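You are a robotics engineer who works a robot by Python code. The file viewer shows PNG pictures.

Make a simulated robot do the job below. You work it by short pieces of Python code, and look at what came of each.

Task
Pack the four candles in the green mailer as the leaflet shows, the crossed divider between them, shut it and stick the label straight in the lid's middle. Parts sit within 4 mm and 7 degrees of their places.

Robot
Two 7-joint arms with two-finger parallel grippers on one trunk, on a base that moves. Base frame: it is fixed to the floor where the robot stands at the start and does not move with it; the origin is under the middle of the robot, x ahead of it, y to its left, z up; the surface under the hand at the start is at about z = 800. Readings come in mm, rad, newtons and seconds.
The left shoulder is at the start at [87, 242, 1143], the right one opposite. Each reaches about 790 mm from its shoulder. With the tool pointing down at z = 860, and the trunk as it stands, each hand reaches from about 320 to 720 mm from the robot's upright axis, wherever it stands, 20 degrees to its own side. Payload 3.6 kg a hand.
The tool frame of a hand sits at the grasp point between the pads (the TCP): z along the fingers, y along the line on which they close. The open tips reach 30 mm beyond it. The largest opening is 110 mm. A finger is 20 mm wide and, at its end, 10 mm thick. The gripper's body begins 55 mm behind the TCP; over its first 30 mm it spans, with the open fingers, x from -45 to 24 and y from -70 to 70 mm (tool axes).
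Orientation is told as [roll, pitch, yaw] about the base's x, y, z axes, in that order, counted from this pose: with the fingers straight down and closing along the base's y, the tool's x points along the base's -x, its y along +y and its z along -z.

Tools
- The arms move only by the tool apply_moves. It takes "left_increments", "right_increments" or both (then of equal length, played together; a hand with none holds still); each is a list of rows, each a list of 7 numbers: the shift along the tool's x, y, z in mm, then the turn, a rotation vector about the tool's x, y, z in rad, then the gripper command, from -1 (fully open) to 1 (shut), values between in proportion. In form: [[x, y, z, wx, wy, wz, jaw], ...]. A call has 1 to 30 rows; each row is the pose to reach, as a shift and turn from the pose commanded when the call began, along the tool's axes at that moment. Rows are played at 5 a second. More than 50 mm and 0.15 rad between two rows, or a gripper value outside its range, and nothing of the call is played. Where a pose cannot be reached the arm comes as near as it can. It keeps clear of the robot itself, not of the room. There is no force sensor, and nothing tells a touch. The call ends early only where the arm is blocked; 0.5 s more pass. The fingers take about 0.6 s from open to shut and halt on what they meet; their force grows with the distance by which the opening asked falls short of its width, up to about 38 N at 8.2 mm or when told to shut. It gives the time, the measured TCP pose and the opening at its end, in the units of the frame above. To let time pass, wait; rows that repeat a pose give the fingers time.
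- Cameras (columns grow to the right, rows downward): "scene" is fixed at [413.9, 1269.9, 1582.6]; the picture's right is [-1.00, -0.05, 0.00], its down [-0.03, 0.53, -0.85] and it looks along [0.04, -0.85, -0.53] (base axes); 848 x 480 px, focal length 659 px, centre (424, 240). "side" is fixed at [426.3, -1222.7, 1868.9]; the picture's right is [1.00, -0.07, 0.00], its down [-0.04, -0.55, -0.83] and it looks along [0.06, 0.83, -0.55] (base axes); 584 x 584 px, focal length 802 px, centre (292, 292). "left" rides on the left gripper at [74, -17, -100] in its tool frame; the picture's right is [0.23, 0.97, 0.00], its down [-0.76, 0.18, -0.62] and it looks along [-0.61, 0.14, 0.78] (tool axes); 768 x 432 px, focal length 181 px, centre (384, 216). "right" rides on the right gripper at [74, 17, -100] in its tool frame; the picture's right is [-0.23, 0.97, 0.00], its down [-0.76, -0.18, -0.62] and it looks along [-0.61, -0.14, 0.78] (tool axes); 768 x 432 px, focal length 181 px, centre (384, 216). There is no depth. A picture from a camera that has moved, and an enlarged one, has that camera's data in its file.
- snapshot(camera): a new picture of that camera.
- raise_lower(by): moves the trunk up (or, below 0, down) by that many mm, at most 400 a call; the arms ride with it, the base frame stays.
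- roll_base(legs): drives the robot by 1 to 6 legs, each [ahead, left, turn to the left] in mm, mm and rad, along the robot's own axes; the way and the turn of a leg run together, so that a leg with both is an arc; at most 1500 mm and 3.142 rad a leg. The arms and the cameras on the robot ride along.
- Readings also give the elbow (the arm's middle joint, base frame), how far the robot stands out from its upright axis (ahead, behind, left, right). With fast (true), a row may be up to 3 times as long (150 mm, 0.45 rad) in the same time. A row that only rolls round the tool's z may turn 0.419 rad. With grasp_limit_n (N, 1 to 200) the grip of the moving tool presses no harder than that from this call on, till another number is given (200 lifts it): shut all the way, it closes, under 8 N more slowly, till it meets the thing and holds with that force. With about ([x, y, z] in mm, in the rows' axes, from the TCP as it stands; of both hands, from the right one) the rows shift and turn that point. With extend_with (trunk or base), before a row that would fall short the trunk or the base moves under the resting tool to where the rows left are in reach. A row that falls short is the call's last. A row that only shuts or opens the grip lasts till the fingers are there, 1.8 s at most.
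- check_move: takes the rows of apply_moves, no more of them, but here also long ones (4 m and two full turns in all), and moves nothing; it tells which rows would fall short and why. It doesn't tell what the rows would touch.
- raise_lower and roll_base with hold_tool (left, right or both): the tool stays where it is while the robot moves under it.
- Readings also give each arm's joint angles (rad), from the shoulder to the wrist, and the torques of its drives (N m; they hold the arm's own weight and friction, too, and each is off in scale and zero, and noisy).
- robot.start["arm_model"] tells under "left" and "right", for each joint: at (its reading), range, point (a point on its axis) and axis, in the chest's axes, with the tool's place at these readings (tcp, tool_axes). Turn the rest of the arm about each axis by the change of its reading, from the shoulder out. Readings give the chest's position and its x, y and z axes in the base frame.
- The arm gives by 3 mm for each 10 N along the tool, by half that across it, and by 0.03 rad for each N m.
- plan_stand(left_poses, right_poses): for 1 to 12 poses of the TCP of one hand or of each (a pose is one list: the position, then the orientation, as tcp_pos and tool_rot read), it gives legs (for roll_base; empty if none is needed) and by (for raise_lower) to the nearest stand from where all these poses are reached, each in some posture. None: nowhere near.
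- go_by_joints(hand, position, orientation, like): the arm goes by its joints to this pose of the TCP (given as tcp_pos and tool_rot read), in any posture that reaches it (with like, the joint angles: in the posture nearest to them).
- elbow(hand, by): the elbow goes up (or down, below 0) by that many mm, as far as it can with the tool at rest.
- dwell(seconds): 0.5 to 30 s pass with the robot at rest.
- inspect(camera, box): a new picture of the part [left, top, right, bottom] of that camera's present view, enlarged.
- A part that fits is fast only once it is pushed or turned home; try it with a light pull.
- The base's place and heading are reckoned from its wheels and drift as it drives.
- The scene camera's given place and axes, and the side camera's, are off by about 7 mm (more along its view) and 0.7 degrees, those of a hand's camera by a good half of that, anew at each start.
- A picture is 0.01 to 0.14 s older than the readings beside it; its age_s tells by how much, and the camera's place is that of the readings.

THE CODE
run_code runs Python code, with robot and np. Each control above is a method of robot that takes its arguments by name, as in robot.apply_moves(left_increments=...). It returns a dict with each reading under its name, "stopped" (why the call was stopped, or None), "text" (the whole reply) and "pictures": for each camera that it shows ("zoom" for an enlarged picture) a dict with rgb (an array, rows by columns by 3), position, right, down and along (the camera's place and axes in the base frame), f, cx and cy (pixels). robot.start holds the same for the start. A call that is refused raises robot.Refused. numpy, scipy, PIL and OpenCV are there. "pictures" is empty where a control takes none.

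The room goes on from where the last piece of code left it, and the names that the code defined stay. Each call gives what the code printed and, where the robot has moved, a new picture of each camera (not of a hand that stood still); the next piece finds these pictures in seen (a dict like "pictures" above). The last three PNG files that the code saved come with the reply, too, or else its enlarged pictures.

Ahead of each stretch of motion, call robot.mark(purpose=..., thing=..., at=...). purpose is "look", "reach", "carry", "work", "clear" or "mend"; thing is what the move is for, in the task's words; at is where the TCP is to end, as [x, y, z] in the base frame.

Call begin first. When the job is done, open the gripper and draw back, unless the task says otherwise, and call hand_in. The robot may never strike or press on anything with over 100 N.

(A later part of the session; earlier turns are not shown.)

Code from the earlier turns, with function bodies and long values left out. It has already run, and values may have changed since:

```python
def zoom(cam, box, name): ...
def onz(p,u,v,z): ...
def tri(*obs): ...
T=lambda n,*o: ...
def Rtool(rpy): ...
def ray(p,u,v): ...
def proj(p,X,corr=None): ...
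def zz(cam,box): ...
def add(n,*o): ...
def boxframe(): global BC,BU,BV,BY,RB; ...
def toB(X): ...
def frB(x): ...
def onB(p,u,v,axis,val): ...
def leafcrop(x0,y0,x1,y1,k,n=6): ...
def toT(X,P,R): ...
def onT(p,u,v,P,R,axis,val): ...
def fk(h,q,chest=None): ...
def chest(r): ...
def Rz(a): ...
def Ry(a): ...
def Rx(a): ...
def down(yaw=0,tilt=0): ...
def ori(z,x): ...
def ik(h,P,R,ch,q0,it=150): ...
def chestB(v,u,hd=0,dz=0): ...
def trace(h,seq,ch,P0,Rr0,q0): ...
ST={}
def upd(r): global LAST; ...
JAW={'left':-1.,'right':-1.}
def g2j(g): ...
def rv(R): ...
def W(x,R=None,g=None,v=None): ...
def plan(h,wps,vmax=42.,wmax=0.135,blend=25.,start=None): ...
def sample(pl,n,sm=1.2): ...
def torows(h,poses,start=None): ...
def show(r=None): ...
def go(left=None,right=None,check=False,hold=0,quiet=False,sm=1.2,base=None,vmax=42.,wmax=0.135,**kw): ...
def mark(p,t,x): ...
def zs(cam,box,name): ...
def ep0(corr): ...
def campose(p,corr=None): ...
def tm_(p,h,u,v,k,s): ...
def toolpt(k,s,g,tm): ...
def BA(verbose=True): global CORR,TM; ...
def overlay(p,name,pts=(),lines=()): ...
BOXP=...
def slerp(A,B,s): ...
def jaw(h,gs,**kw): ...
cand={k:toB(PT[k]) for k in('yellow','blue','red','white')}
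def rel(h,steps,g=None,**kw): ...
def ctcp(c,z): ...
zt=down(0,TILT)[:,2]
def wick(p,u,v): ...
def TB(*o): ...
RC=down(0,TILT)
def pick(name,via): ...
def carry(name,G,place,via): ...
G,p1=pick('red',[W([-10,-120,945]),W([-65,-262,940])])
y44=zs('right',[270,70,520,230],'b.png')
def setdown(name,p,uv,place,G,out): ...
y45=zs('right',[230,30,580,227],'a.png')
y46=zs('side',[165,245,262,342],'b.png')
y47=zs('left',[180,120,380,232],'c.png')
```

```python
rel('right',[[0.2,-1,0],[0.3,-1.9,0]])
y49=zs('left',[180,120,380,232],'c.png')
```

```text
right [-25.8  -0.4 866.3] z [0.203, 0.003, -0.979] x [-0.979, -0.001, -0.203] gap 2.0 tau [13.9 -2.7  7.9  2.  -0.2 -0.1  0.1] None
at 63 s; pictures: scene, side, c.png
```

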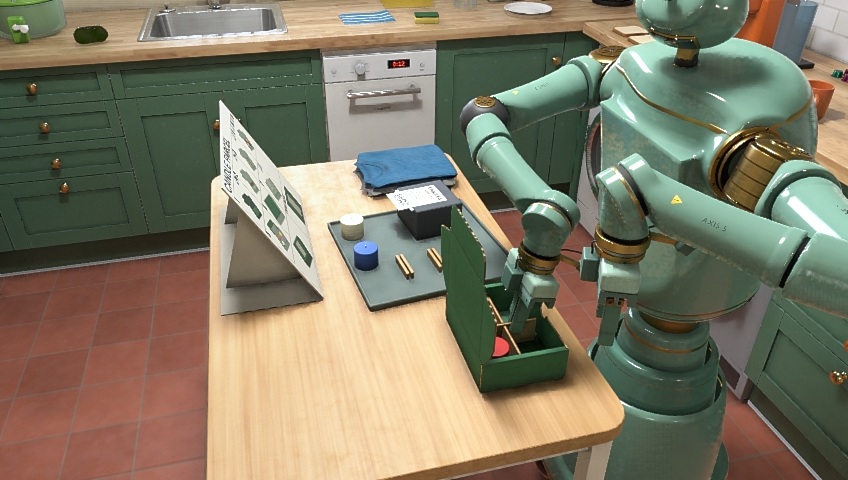

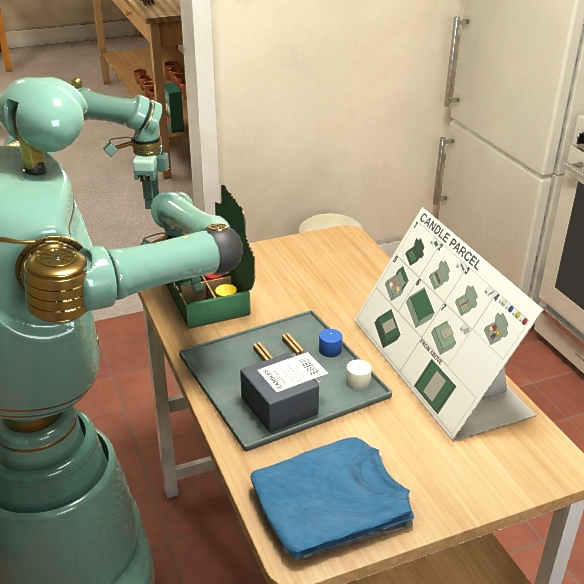

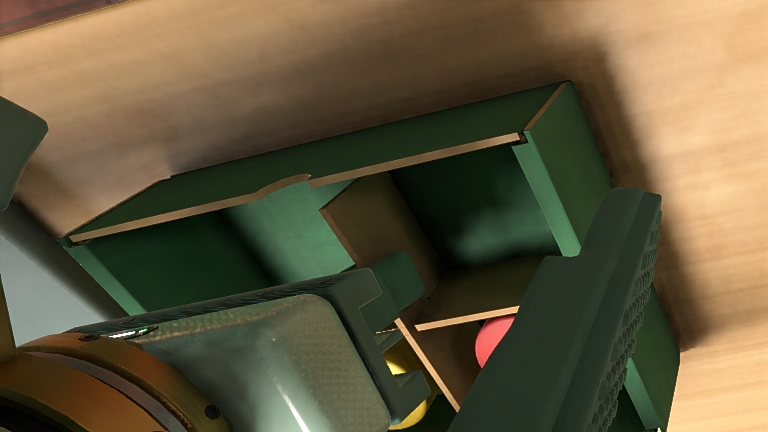

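```python
mark('clear','crossed divider',[-32,0,905])
jaw('right',[14])
def pick(name,via,z=864):
    c=cand[name];t=np.array([c[0]-5,c[1],z])
    mark('reach',name+' candle',t)
    go(right=via+[W(t-zt*55,RC,66),W(t,RC,v=30)],quiet=True)
    p=zs('right',[320,110,460,220],'a.png')
    jaw('right',[0,0],grasp_limit_n=25)
    G=toB(ST['right']['P']);print('grasp',G,c)
    return G,p
def carry(name,G,place,via):
    off=np.array([cand[name][0]-G[0],0]);tgt=np.array(place)-off
    mark('carry',name+' candle',[*tgt,G[2]-5])
    go(right=[W([G[0]-3,G[1],905],RC,v=35)]+via+[W([tgt[0],tgt[1],930]),W([*tgt,905],v=30),W([*tgt,G[2]+14],v=22)])
    return tgt
cand['blue'][1]=-298
G,p1=pick('blue',[W([-30,-0.4,905],RC,v=35),W([-25,-40,935]),W([0,-215,945],g=50),W([110,-280,940],g=66)])
tgt=carry('blue',G,[-33,-42.5],[W([140,-285,940]),W([0,-215,945])])
y50=zs('right',[270,70,520,230],'b.png')
y51=zs('left',[180,120,380,232],'c.png')
```

```text
right gap 13.8 [-25.2  -0.1 865.9] None
["right joints allow a turn about the tool's z of: [1.571, -4.363]"]
right gap 48.2 [ 178.1 -298.9  865.4] None
grasp [ 178.1 -298.9  865.4] [ 185.6 -298.   855.3]
["right joints allow a turn about the tool's z of: [0.698, -5.585]"]
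left B [ -70.1  189.8 1009.5] z [-0.001, -0.004, -1.0] x [-0.904, 0.427, -0.001] gap 49.6 q [2.08, 1.34, -1.7, 2.32, 2.43, -2.03, 1.23] elb [-254.  412. 1172.]
right B [-38.8 -41.1 876.7] z [0.208, 0.002, -0.978] x [-0.978, -0.001, -0.208] gap 48.2 q [1.69, -0.04, -1.77, 1.76, 1.8, -1.74, 2.38] elb [ -41. -323. 1116.]
t 70.9 stopped None
at 71 s; pictures: scene, right, side, a.png, b.png, c.png
```

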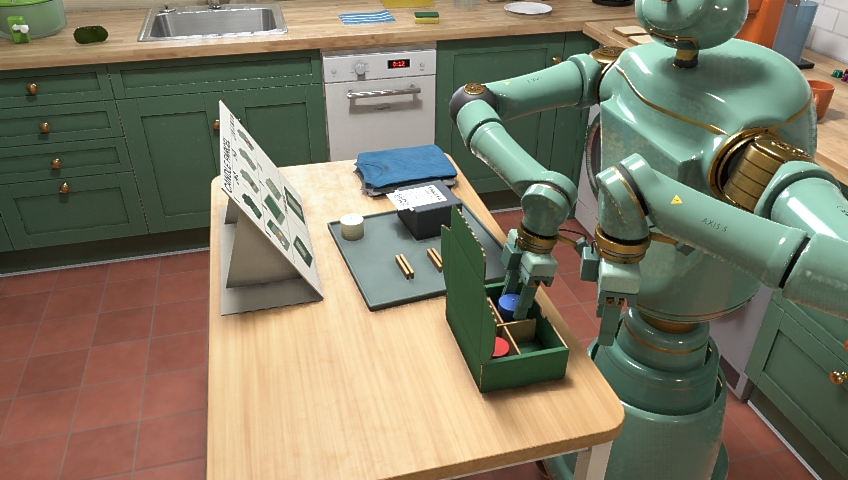

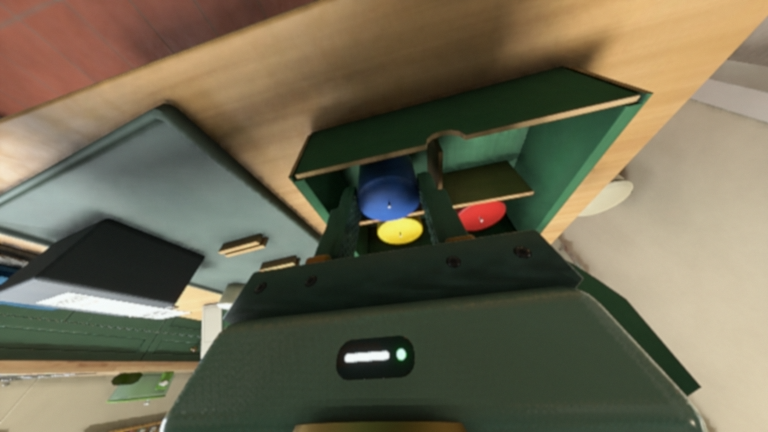

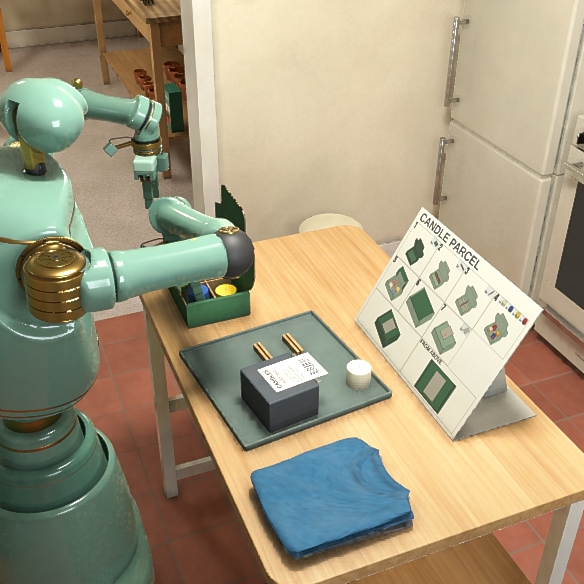

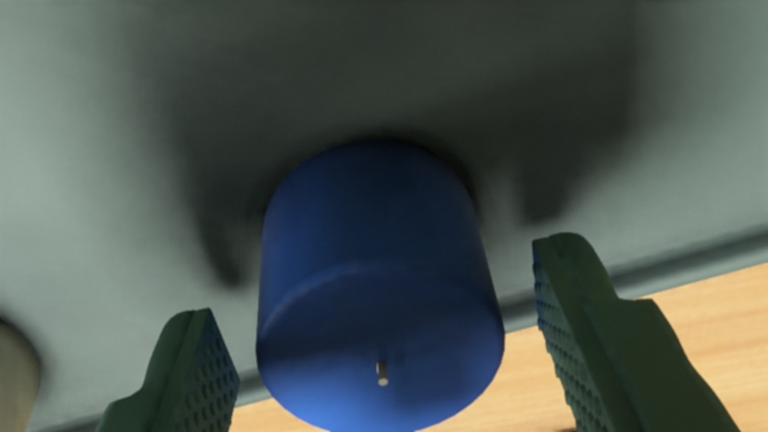

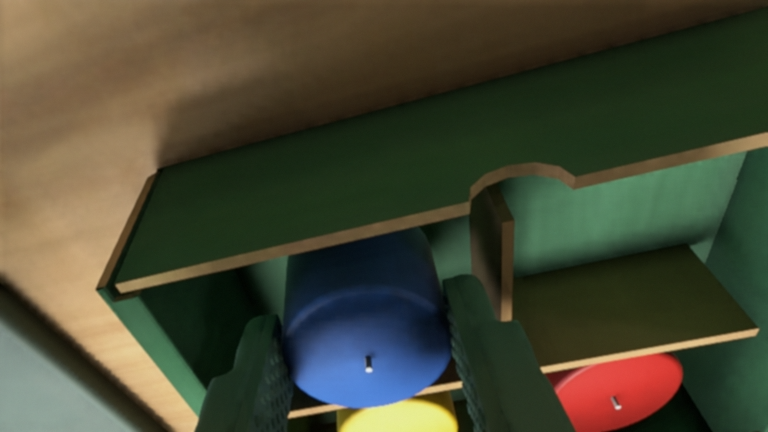

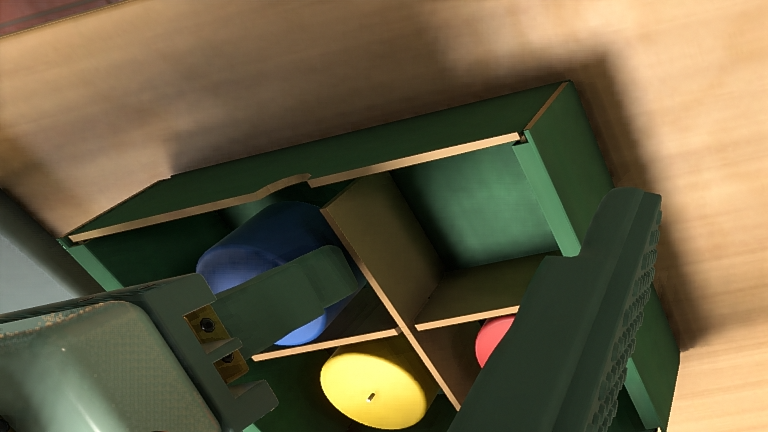

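```python
y52=zs('scene',[470,285,570,360],'a.png')
y53=zs('side',[165,245,262,342],'b.png')
w=onB(y50,368,370,2,854.3+toB(ST['right']['P'])[2]-G[2]);print(w,w-toB(ST['right']['P']),onB(p1,382,382,2,854.3))
```

```text
[-30.9 -41.5 865.6] [  7.8  -0.4 -11.1] [ 185.6 -297.4  854.3]
at 71 s; pictures: a.png, b.png
```

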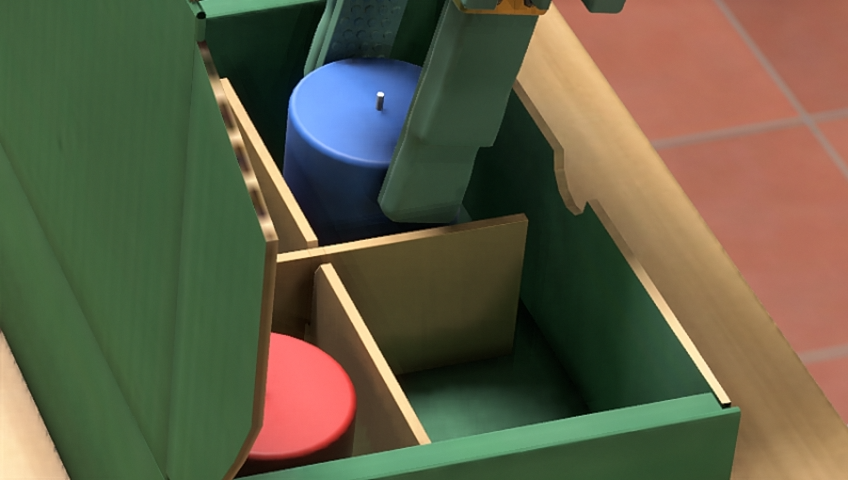

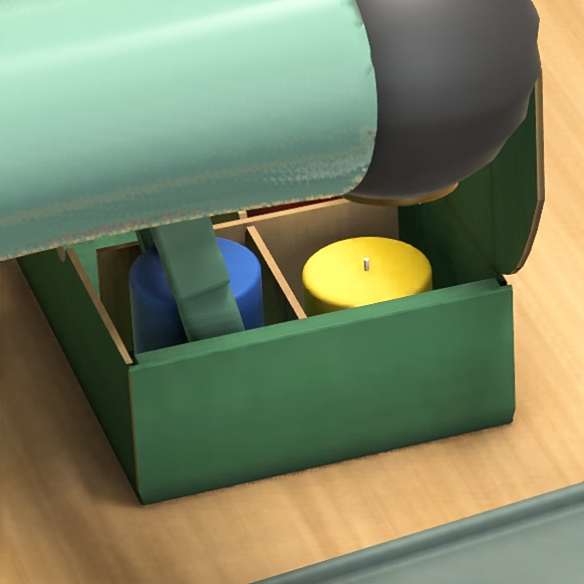

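```python
w=toB(tri((y50,368,370),(y52,380,94))[0]);print(w,onB(y53,196,280,2,860))
def setdown(name,w,place,G,out):
    off=w-toB(ST['right']['P']);tgt=np.array(place)-off[:2]
    go(right=[W([*tgt,G[2]-5],RC,v=10)],quiet=True);print('down',toB(ST['right']['P']),tgt)
    mark('clear',name+' candle',out)
    jaw('right',[54])
    P=toB(ST['right']['P'])
    go(right=[W([P[0]-2,P[1],890],RC,v=30),W(out)])
setdown('blue',w,[-33,-42.5],G,[-35,-55,930])
y54=zs('scene',[470,285,570,360],'a.png')
y55=zs('left',[180,120,380,232],'b.png')
y56=zs('right',[270,70,560,233],'c.png')
```

```text
[-31.8 -41.4 866.4] [-33.3 -46.6 860. ]
["right joints allow a turn about the tool's z of: [0.698, -5.411]"]
down [-40.3 -43.8 860.5] [-40.  -42.2]
right gap 54.0 [-40.7 -43.9 860.5] None
["right joints allow a turn about the tool's z of: [0.698, -5.76]"]
left B [ -69.2  189.6 1008.5] z [-0.002, -0.004, -1.0] x [-0.904, 0.427, 0.0] gap 49.6 q [2.07, 1.33, -1.7, 2.32, 2.42, -2.02, 1.23] elb [-252.  414. 1172.]
right B [-34.1 -54.5 930.4] z [0.207, -0.006, -0.978] x [-0.978, -0.002, -0.207] gap 54.0 q [1.8, 0.01, -1.7, 1.81, 1.94, -1.8, 2.38] elb [ -35. -341. 1156.]
t 74.1 stopped None
at 74 s; pictures: scene, right, side, a.png, b.png, c.png
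```

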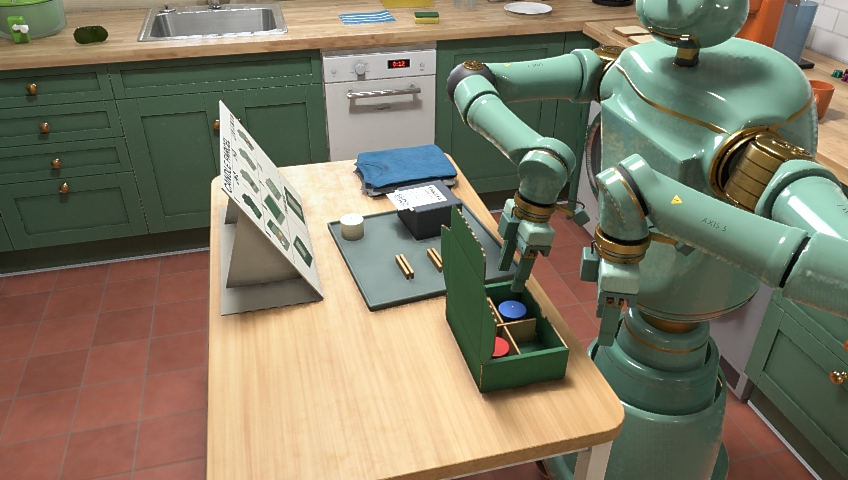

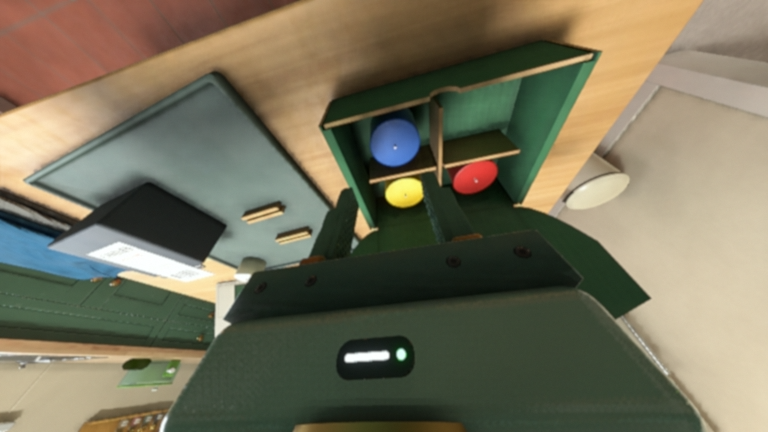

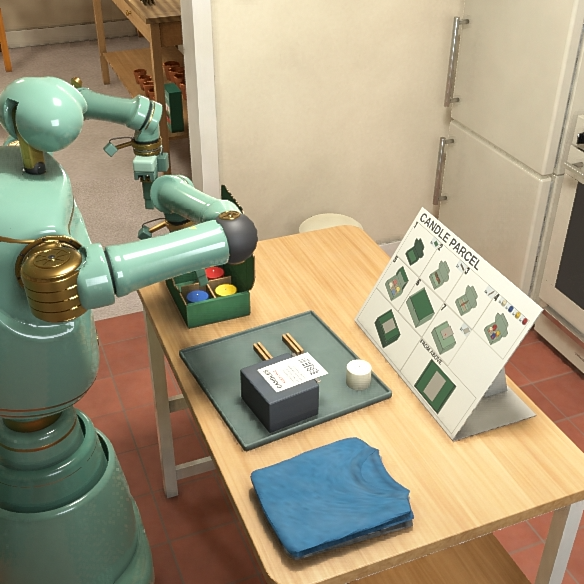

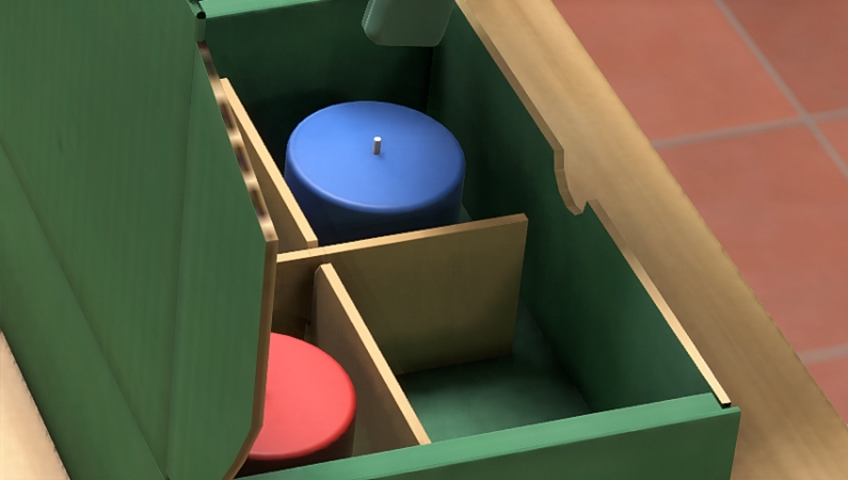

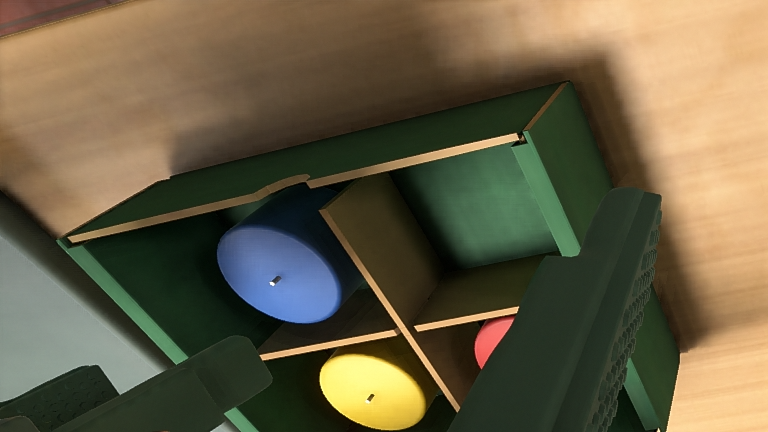

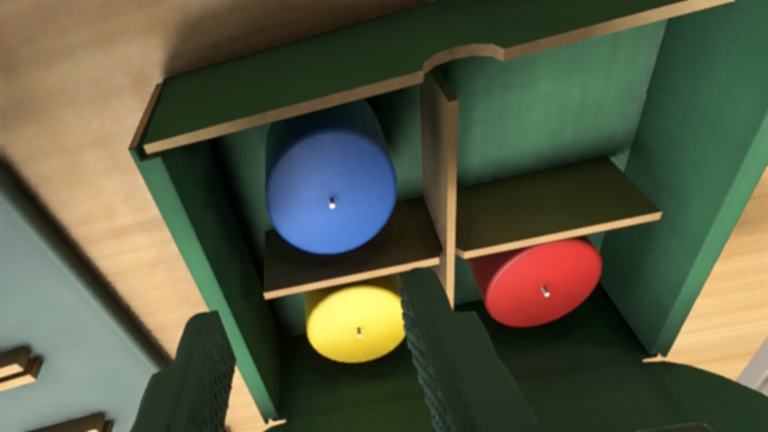

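```python
print('blue',TB((y54,377,139),(y55,272,283),(y56,332,206)),'red',TB((y56,546,294),(y46,291,153),(y45,375,294)))
print('long r',TB((y54,223,79),(y56,264,297)),'short f',TB((y54,526,216),(y55,321,210),(y56,452,101)),'long l',onB(y56,661,216,2,850.5))
G,p1=pick('white',[W([-5,-210,950],RC,66),W([140,-350,950])])
tgt=carry('white',G,[-33,42.5],[W([170,-385,950]),W([130,-290,950]),W([-5,-210,948]),W([-38,10,942])])
y57=zs('right',[270,70,520,230],'b.png')
y58=zs('scene',[470,285,570,360],'c.png')
```

```text
blue ([-33.4, -43.0, 848.9], [0.5, 0.4, 0.8]) red ([31.1, 42.9, 849.1], [0.7, 0.8, 0.1])
long r ([-0.2, -78.5, 850.0], [0.1, 0.1]) short f ([-59.7, -0.1, 850.2], [0.3, 0.7, 1.0]) long l [ -0.6  79.1 850.5]
["right joints allow a turn about the tool's z of: [1.92, -4.014]"]
right gap 48.3 [ 186.3 -416.9  864.5] None
grasp [ 186.3 -416.9  864.5] [ 194.1 -416.9  853.7]
["right joints allow a turn about the tool's z of: [0.698, -5.236]"]
left B [ -69.4  189.6 1008.9] z [-0.001, -0.004, -1.0] x [-0.904, 0.427, -0.001] gap 49.6 q [2.08, 1.34, -1.7, 2.32, 2.43, -2.03, 1.23] elb [-250.  415. 1169.]
right B [-38.9  42.6 877. ] z [0.207, -0.002, -0.978] x [-0.978, -0.005, -0.207] gap 48.3 q [1.68, -0.31, -1.76, 1.41, 1.84, -1.73, 2.29] elb [ -62. -241. 1116.]
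t 82.5 stopped None
at 83 s; pictures: scene, right, side, a.png, b.png, c.png
```

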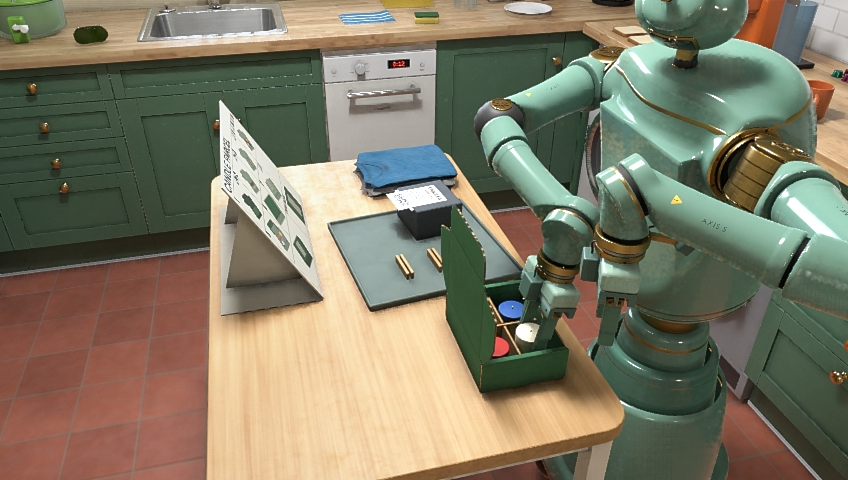

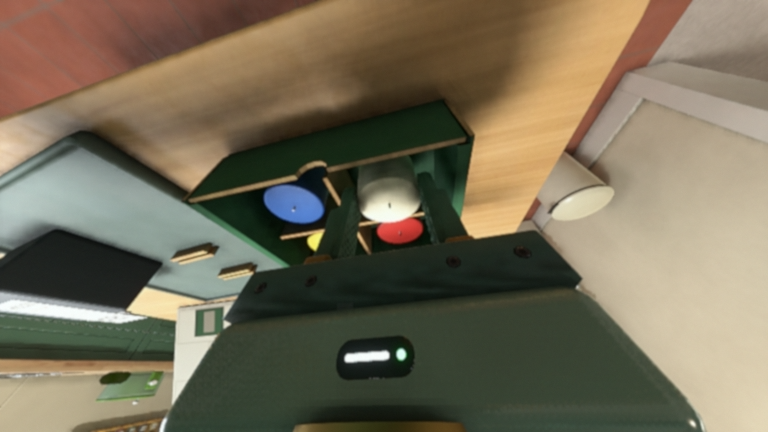

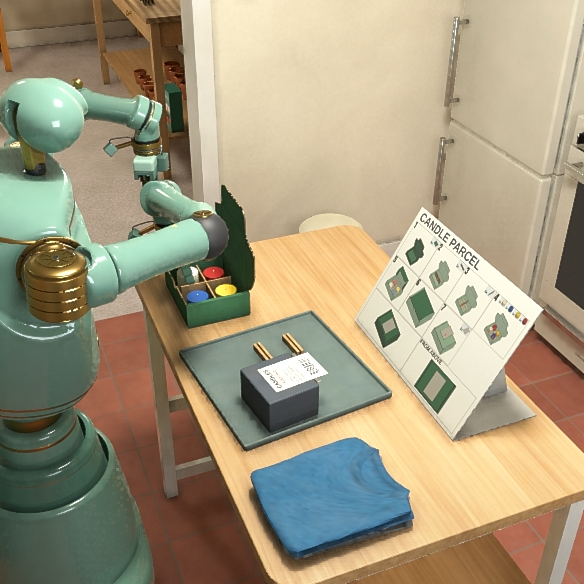

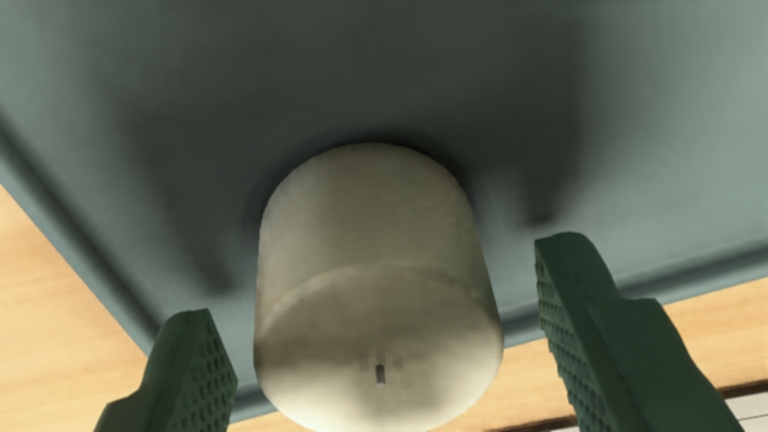

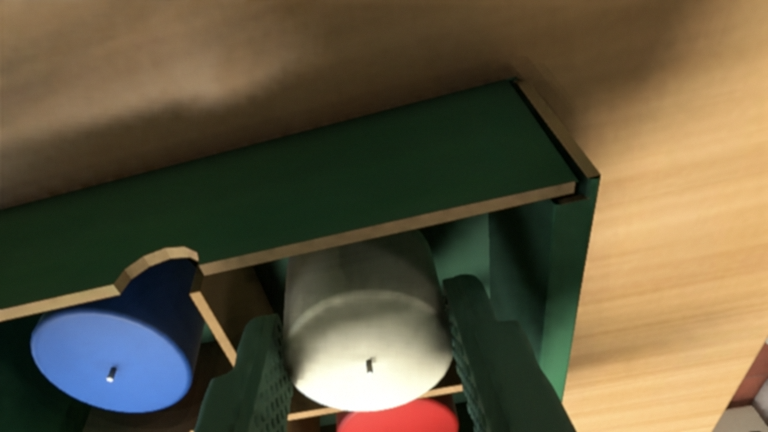

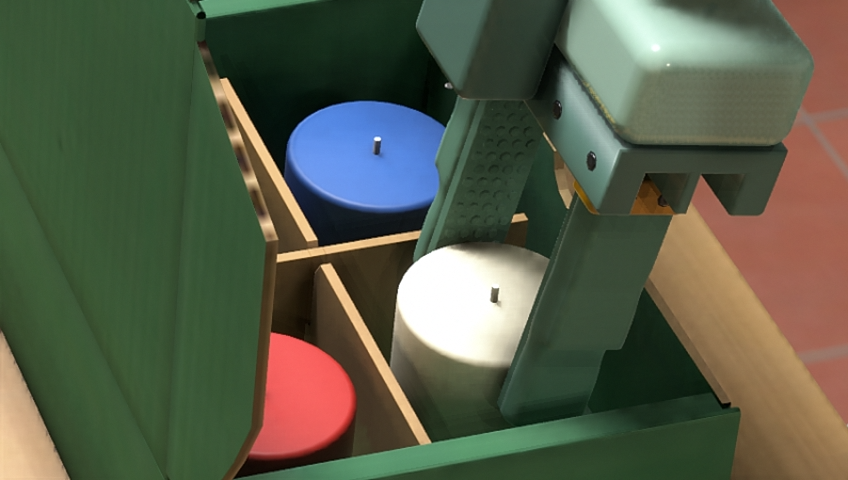

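```python
w=toB(tri((y57,370,374),(y58,495,288))[0]);print(w)
setdown('white',w,[-33,42.5],G,[-45,10,940])
y59=zs('scene',[470,285,570,360],'a.png')
y60=zs('side',[165,245,262,342],'b.png')
y61=zs('right',[230,70,520,233],'c.png')
```

```text
[-31.5  42.4 865.2]
["right joints allow a turn about the tool's z of: [0.698, -5.236]"]
down [-42.   41.3 858.8] [-40.3  42.8]
right gap 54.2 [-40.3  42.8 859.6] None
["right joints allow a turn about the tool's z of: [0.698, -5.76]"]
left B [ -69.4  189.7 1008.8] z [-0.001, -0.004, -1.0] x [-0.904, 0.427, -0.001] gap 49.6 q [2.08, 1.34, -1.7, 2.32, 2.43, -2.03, 1.23] elb [-250.  415. 1169.]
right B [-47.3   9.5 937.8] z [0.209, -0.001, -0.978] x [-0.978, -0.005, -0.209] gap 54.2 q [1.84, -0.2, -1.69, 1.61, 2.0, -1.79, 2.38] elb [ -51. -274. 1161.]
t 85.4 stopped None
at 85 s; pictures: scene, right, side, a.png, b.png, c.png
```

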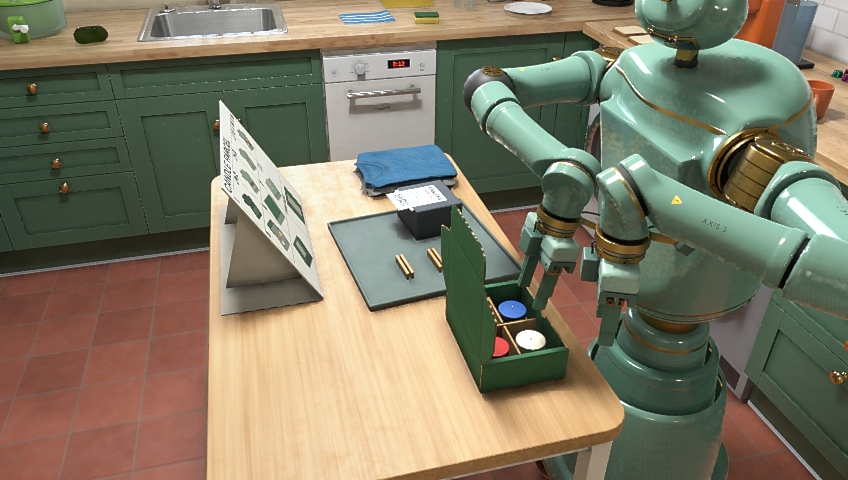

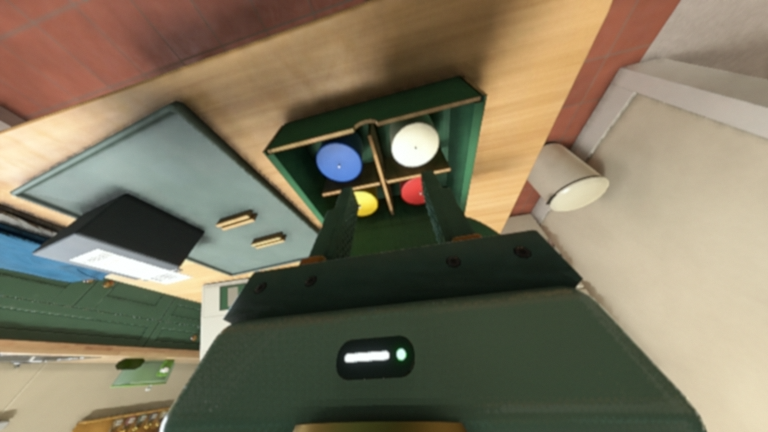

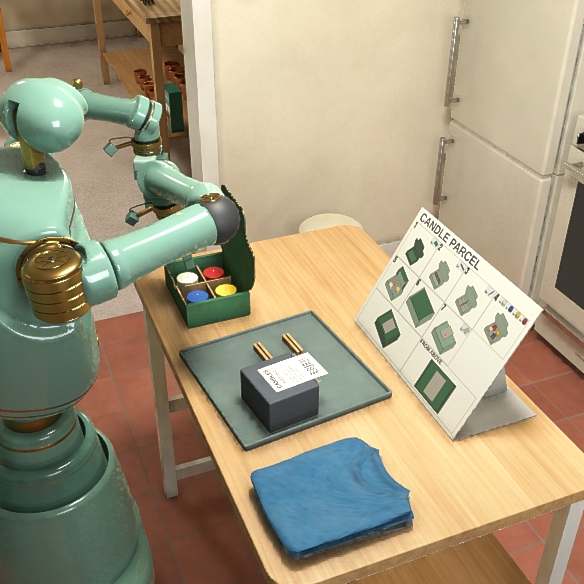

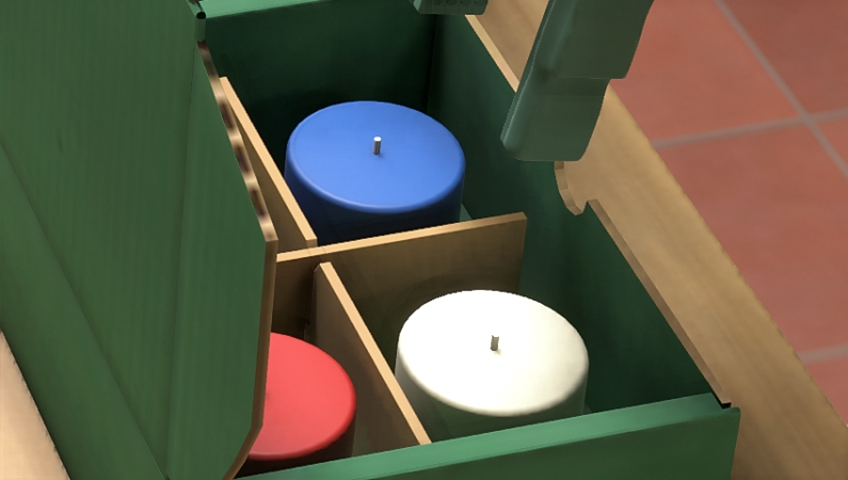

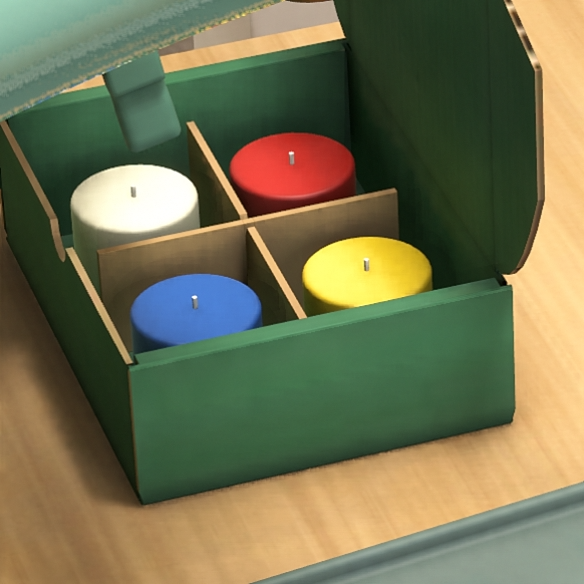

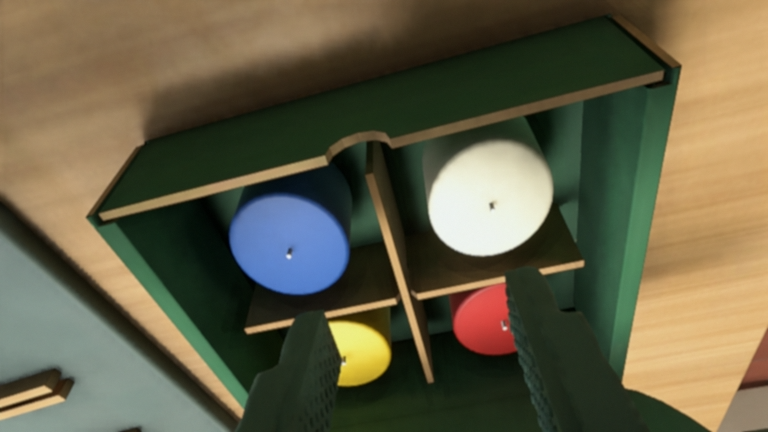

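```python
print('white',TB((y59,495,336),(y60,133,187),(y61,493,208)),'blue',TB((y59,377,139),(y60,195,297),(y61,289,256)))
print('red',TB((y60,291,153),(y61,506,328)),'yellow',TB((y60,367,259),(y61,343,361)))
print('long r',TB((y59,223,78),(y61,246,331)),'long l',TB((y60,191,123),(y61,583,264)),'short f',TB((y59,524,214),(y60,98,251),(y61,370,176)),'short b',TB((y60,395,189),(y61,431,382)))
print('box',TB((y61,87,217),(y60,130,365)),TB((y61,680,67),(y59,739,408)))
```

```text
white ([-33.5, 42.8, 848.7], [0.8, 0.3, 1.0]) blue ([-33.2, -42.5, 849.4], [0.5, 0.3, 0.6])
red ([31.8, 43.9, 849.2], [0.1, 0.1]) yellow ([35.0, -41.4, 849.0], [1.0, 1.0])
long r ([-0.1, -78.8, 850.3], [0.0, 0.0]) long l ([1.1, 79.2, 849.9], [0.1, 0.1]) short f ([-59.1, -0.0, 850.9], [0.4, 0.1, 0.4]) short b ([60.8, 0.5, 850.9], [0.2, 0.2])
box ([-74.2, -98.3, 863.7], [0.9, 0.9]) ([-74.6, 98.7, 863.2], [0.6, 0.6])
at 85 s; pictures: none, as the robot has not moved
```

```python
AX=np.array([72.5,87.]);RG=31.
def wingpose(s,phi,z=1001.,r=RG):
    "s=+1 left, -1 right"
    f=np.radians(phi);return np.array([AX[0]-r*np.sin(f),s*(AX[1]+r*np.cos(f)),z]),down(s*(phi-90))
def WW(s,phi,z=1001.,g=None,v=None,r=RG):
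    P,R=wingpose(s,phi,z,r);return W(P,R,g,v)
wl=[W([20,150,1040],down(-75),30),WW(1,0,1036,24)]
wr=[W([-35,-50,1010],down(30,6)),W([25,-128,1040],down(80),30),WW(-1,0,1036,24)]
go(left=wl+[WW(1,0)]+[WW(1,f) for f in range(15,111,15)],right=wr+[WW(-1,0)]+[WW(-1,f) for f in range(15,111,15)],check=True)
```

```text
28 rows: every row is in reach
at 85 s; pictures: scene, side
```

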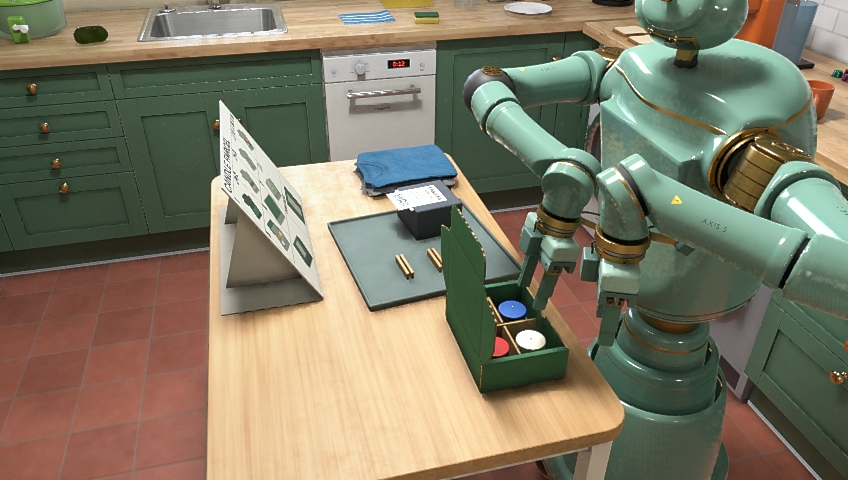

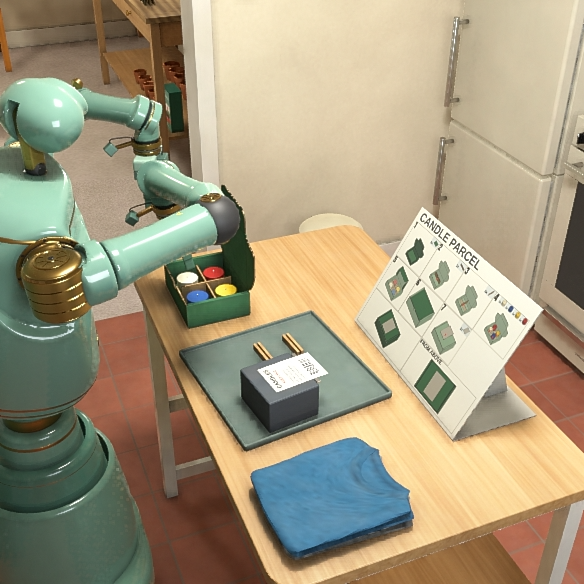

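```python
mark('reach','mailer side wings',wingpose(-1,0)[0])
go(left=wl,right=wr)
y62=zs('left',[280,100,500,250],'a.png')
y63=zs('right',[280,100,500,250],'b.png')
y64=zs('scene',[410,170,590,350],'c.png')
```

```text
["left joints allow a turn about the tool's z of: [3.665, -3.491]", "right joints allow a turn about the tool's z of: [3.142, -3.84]"]
left B [  73.4  118.5 1036.5] z [-0.0, 0.002, -1.0] x [-0.001, 1.0, 0.002] gap 24.7 q [1.88, 0.83, -1.48, 1.75, 2.44, -2.16, 0.12] elb [-120.  327. 1178.]
right B [  73.9 -118.9 1037.2] z [-0.007, -0.001, -1.0] x [-0.003, -1.0, 0.001] gap 23.5 q [1.72, 0.11, -1.24, 1.39, 2.4, -2.42, 0.62] elb [ -35. -373. 1142.]
t 88.7 stopped None
at 89 s; pictures: scene, right, left, side, a.png, b.png, c.png
```

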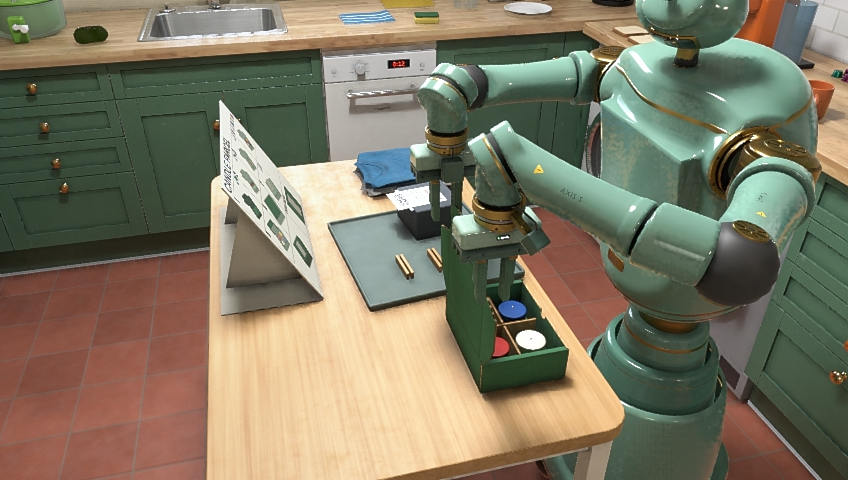

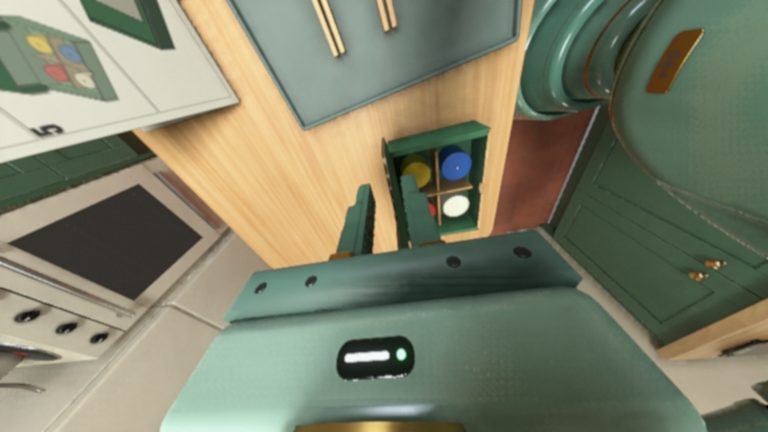

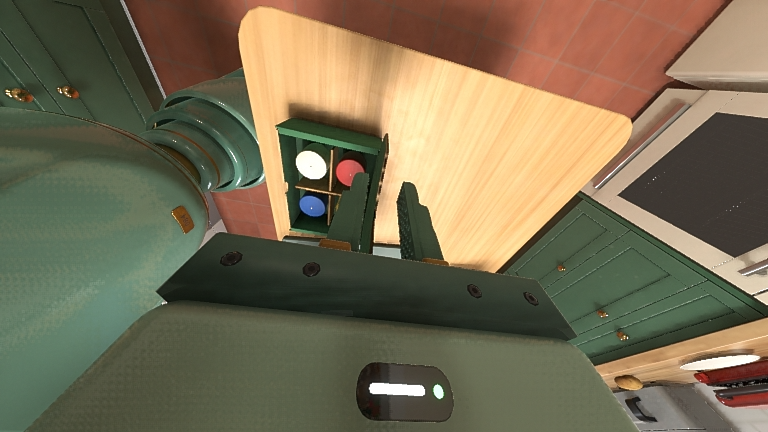

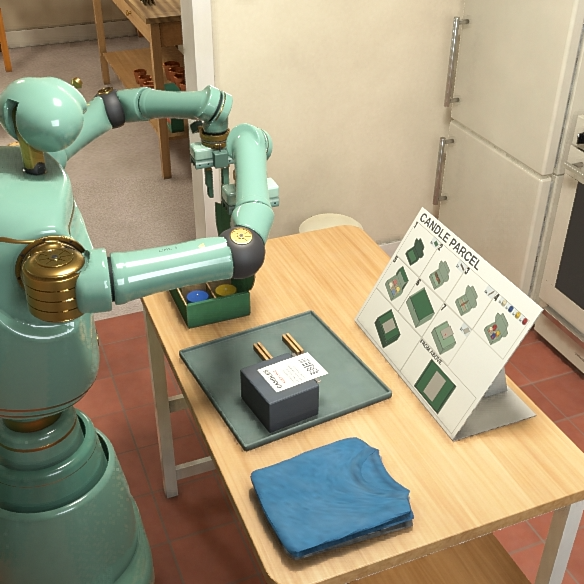

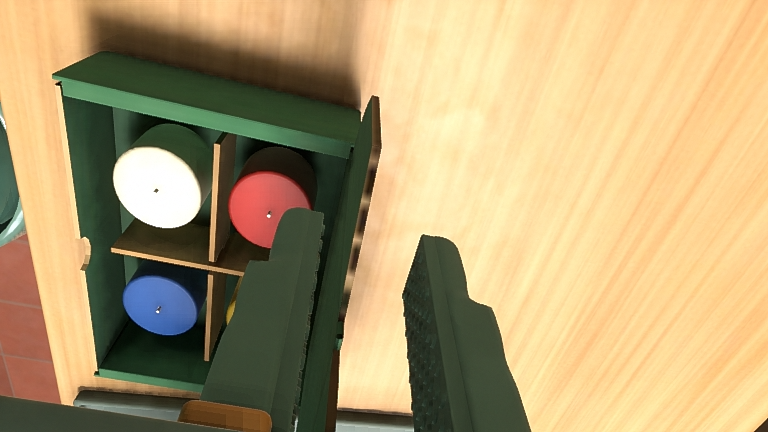

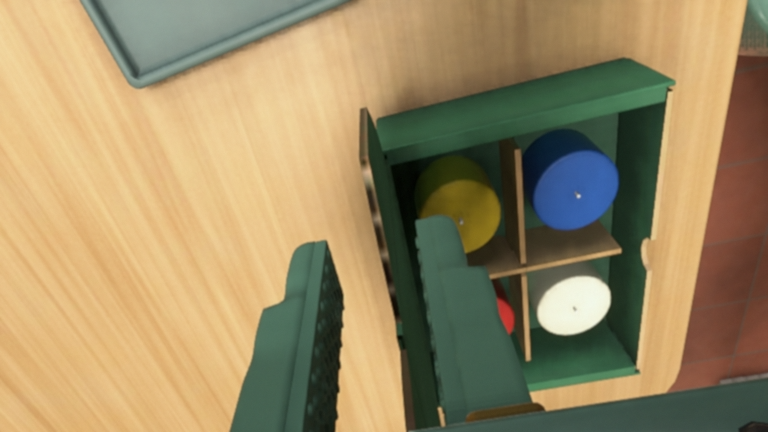

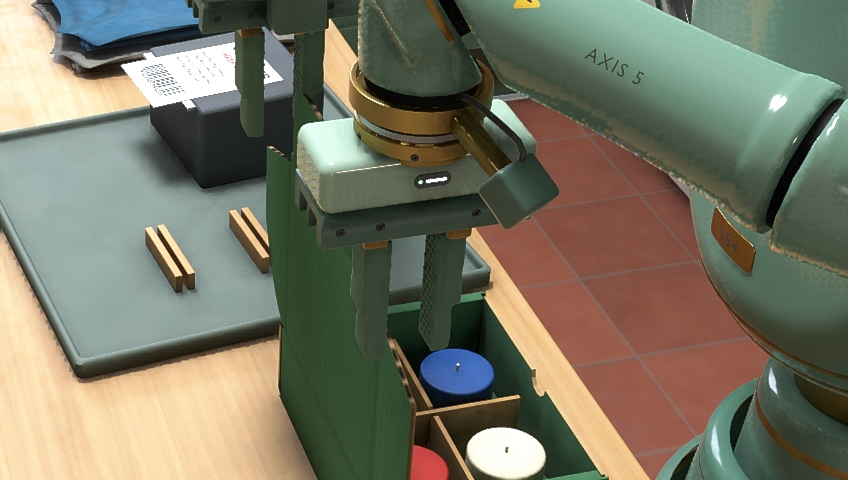

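```python
print(onB(y62,377,148,2,979.5),onB(y62,375,97,2,926),onB(y62,345,310,2,999),onB(y63,364,163,2,979.5),onB(y63,364,109,2,926),onB(y63,396,310,2,999))
go(left=[WW(1,0,1001,v=25)],right=[WW(-1,0,1001,v=25)])
def jaws(gl,gr,n=2,**kw):
    r=upd(robot.apply_moves(left_increments=[[0,0,0,0,0,0,g2j(gl)]]*n,right_increments=[[0,0,0,0,0,0,g2j(gr)]]*n,**kw));JAW['left']=g2j(gl);JAW['right']=g2j(gr);show();return r
jaws(0,0,1,grasp_limit_n=10)
TAU0={h:ST[h]['tau'].copy() for h in ST};print(TAU0)
```

```text
[ 71.3 137.8 979.5] [ 71. 138. 926.] [ 71.4  93.  999. ] [  73.8 -136.7  979.5] [  73.5 -138.1  926. ] [ 73.2 -93.9 999. ]
["left joints allow a turn about the tool's z of: [3.491, -3.491]", "right joints allow a turn about the tool's z of: [3.316, -3.84]"]
left B [  71.6  117.8 1000.9] z [-0.0, 0.002, -1.0] x [-0.001, 1.0, 0.002] gap 24.7 q [1.8, 0.84, -1.47, 1.78, 2.34, -2.1, 0.09] elb [-117.  332. 1153.]
right B [  73.5 -116.5 1000.7] z [0.004, 0.005, -1.0] x [0.004, -1.0, -0.005] gap 23.5 q [1.61, 0.11, -1.21, 1.44, 2.28, -2.41, 0.61] elb [ -38. -372. 1107.]
t 89.7 stopped None
left B [  72.2  118.  1001. ] z [0.001, 0.001, -1.0] x [0.0, 1.0, 0.001] gap 2.1 q [1.8, 0.84, -1.46, 1.78, 2.34, -2.09, 0.09] elb [-117.  332. 1153.]
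right B [  73.2 -116.2 1000.8] z [0.006, 0.003, -1.0] x [0.004, -1.0, -0.003] gap 2.2 q [1.61, 0.11, -1.21, 1.44, 2.28, -2.4, 0.61] elb [ -38. -374. 1107.]
t 92.1 stopped None
{'left': array([14.3,  0.4,  6.5, -0.3, -0. , -0.3,  0.1]), 'right': array([17. , -1.9,  8.1,  2.8, -0.1,  0. ,  0.1])}
at 92 s; pictures: scene, right, left, side
```

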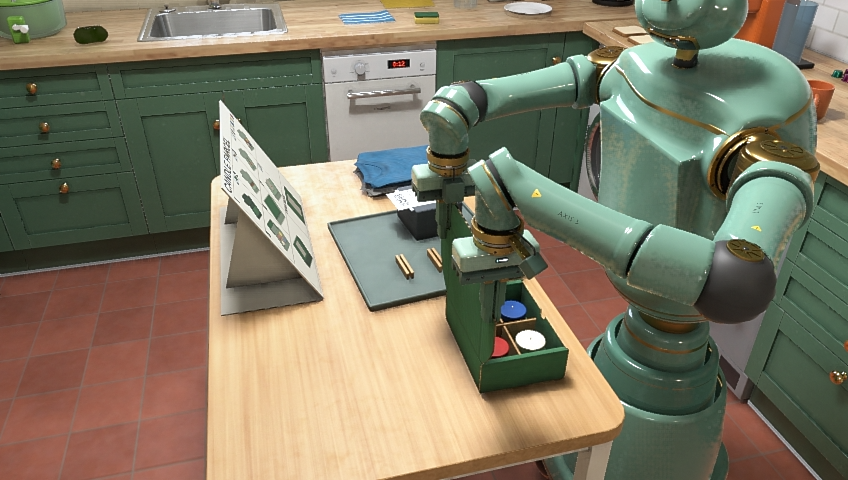

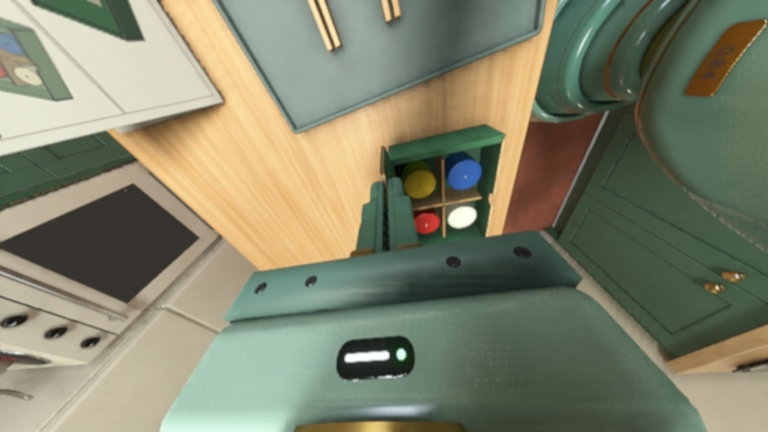

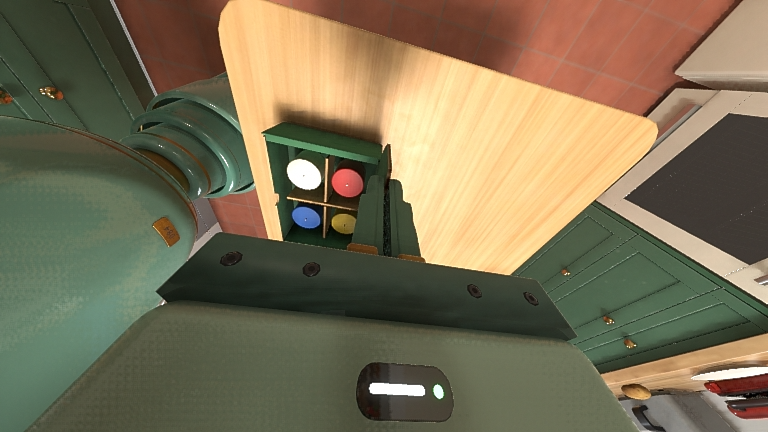

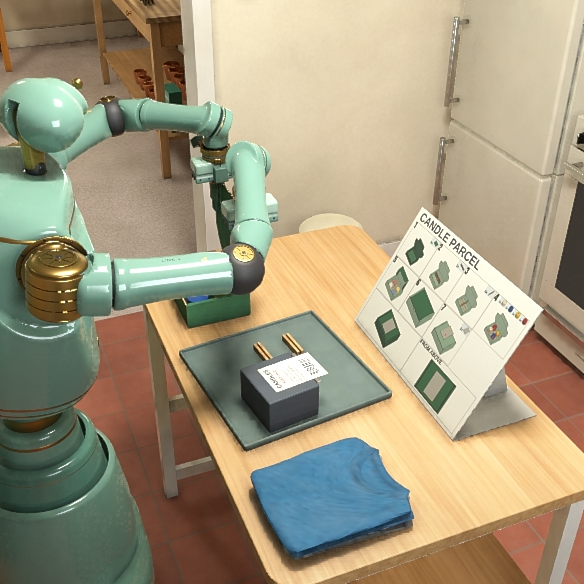

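```python
RGS={1:31.,-1:29.5}
def fold(f0,f1,sides=(1,-1),**kw):
    fs=np.linspace(f0,f1,int(abs(f1-f0)/4)+2)[1:]
    return go(**{('left' if s>0 else 'right'):[WW(s,f,r=RGS[s]) for f in fs] for s in sides},wmax=0.1,**kw)
mark('work','mailer side wings',wingpose(-1,100)[0])
fold(0,50)
print({h:(ST[h]['tau']).round(2).tolist() for h in ST})
y65=zs('scene',[420,230,600,400],'c.png');overlay(y65,'c.png',BOXP)
```

```text
["left joints allow a turn about the tool's z of: [4.538, -2.443]", "right joints allow a turn about the tool's z of: [2.269, -4.887]"]
left B [  48.6  107.  1001.1] z [0.0, 0.004, -1.0] x [-0.767, 0.642, 0.002] gap 2.1 q [1.94, 0.86, -1.65, 1.88, 2.33, -1.94, 0.95] elb [-127.  336. 1182.]
right B [  49.7 -107.9 1000.5] z [-0.004, 0.003, -1.0] x [-0.763, -0.646, 0.001] gap 2.2 q [1.75, 0.14, -1.4, 1.51, 2.3, -2.15, 1.41] elb [ -38. -381. 1145.]
t 94.6 stopped None
{'left': [12.88, -1.37, 6.75, -1.17, -0.02, 0.0, 0.13], 'right': [16.73, -0.77, 8.43, 1.94, 0.11, 0.16, 0.22]}
at 95 s; pictures: scene, right, left, side, c.png
```

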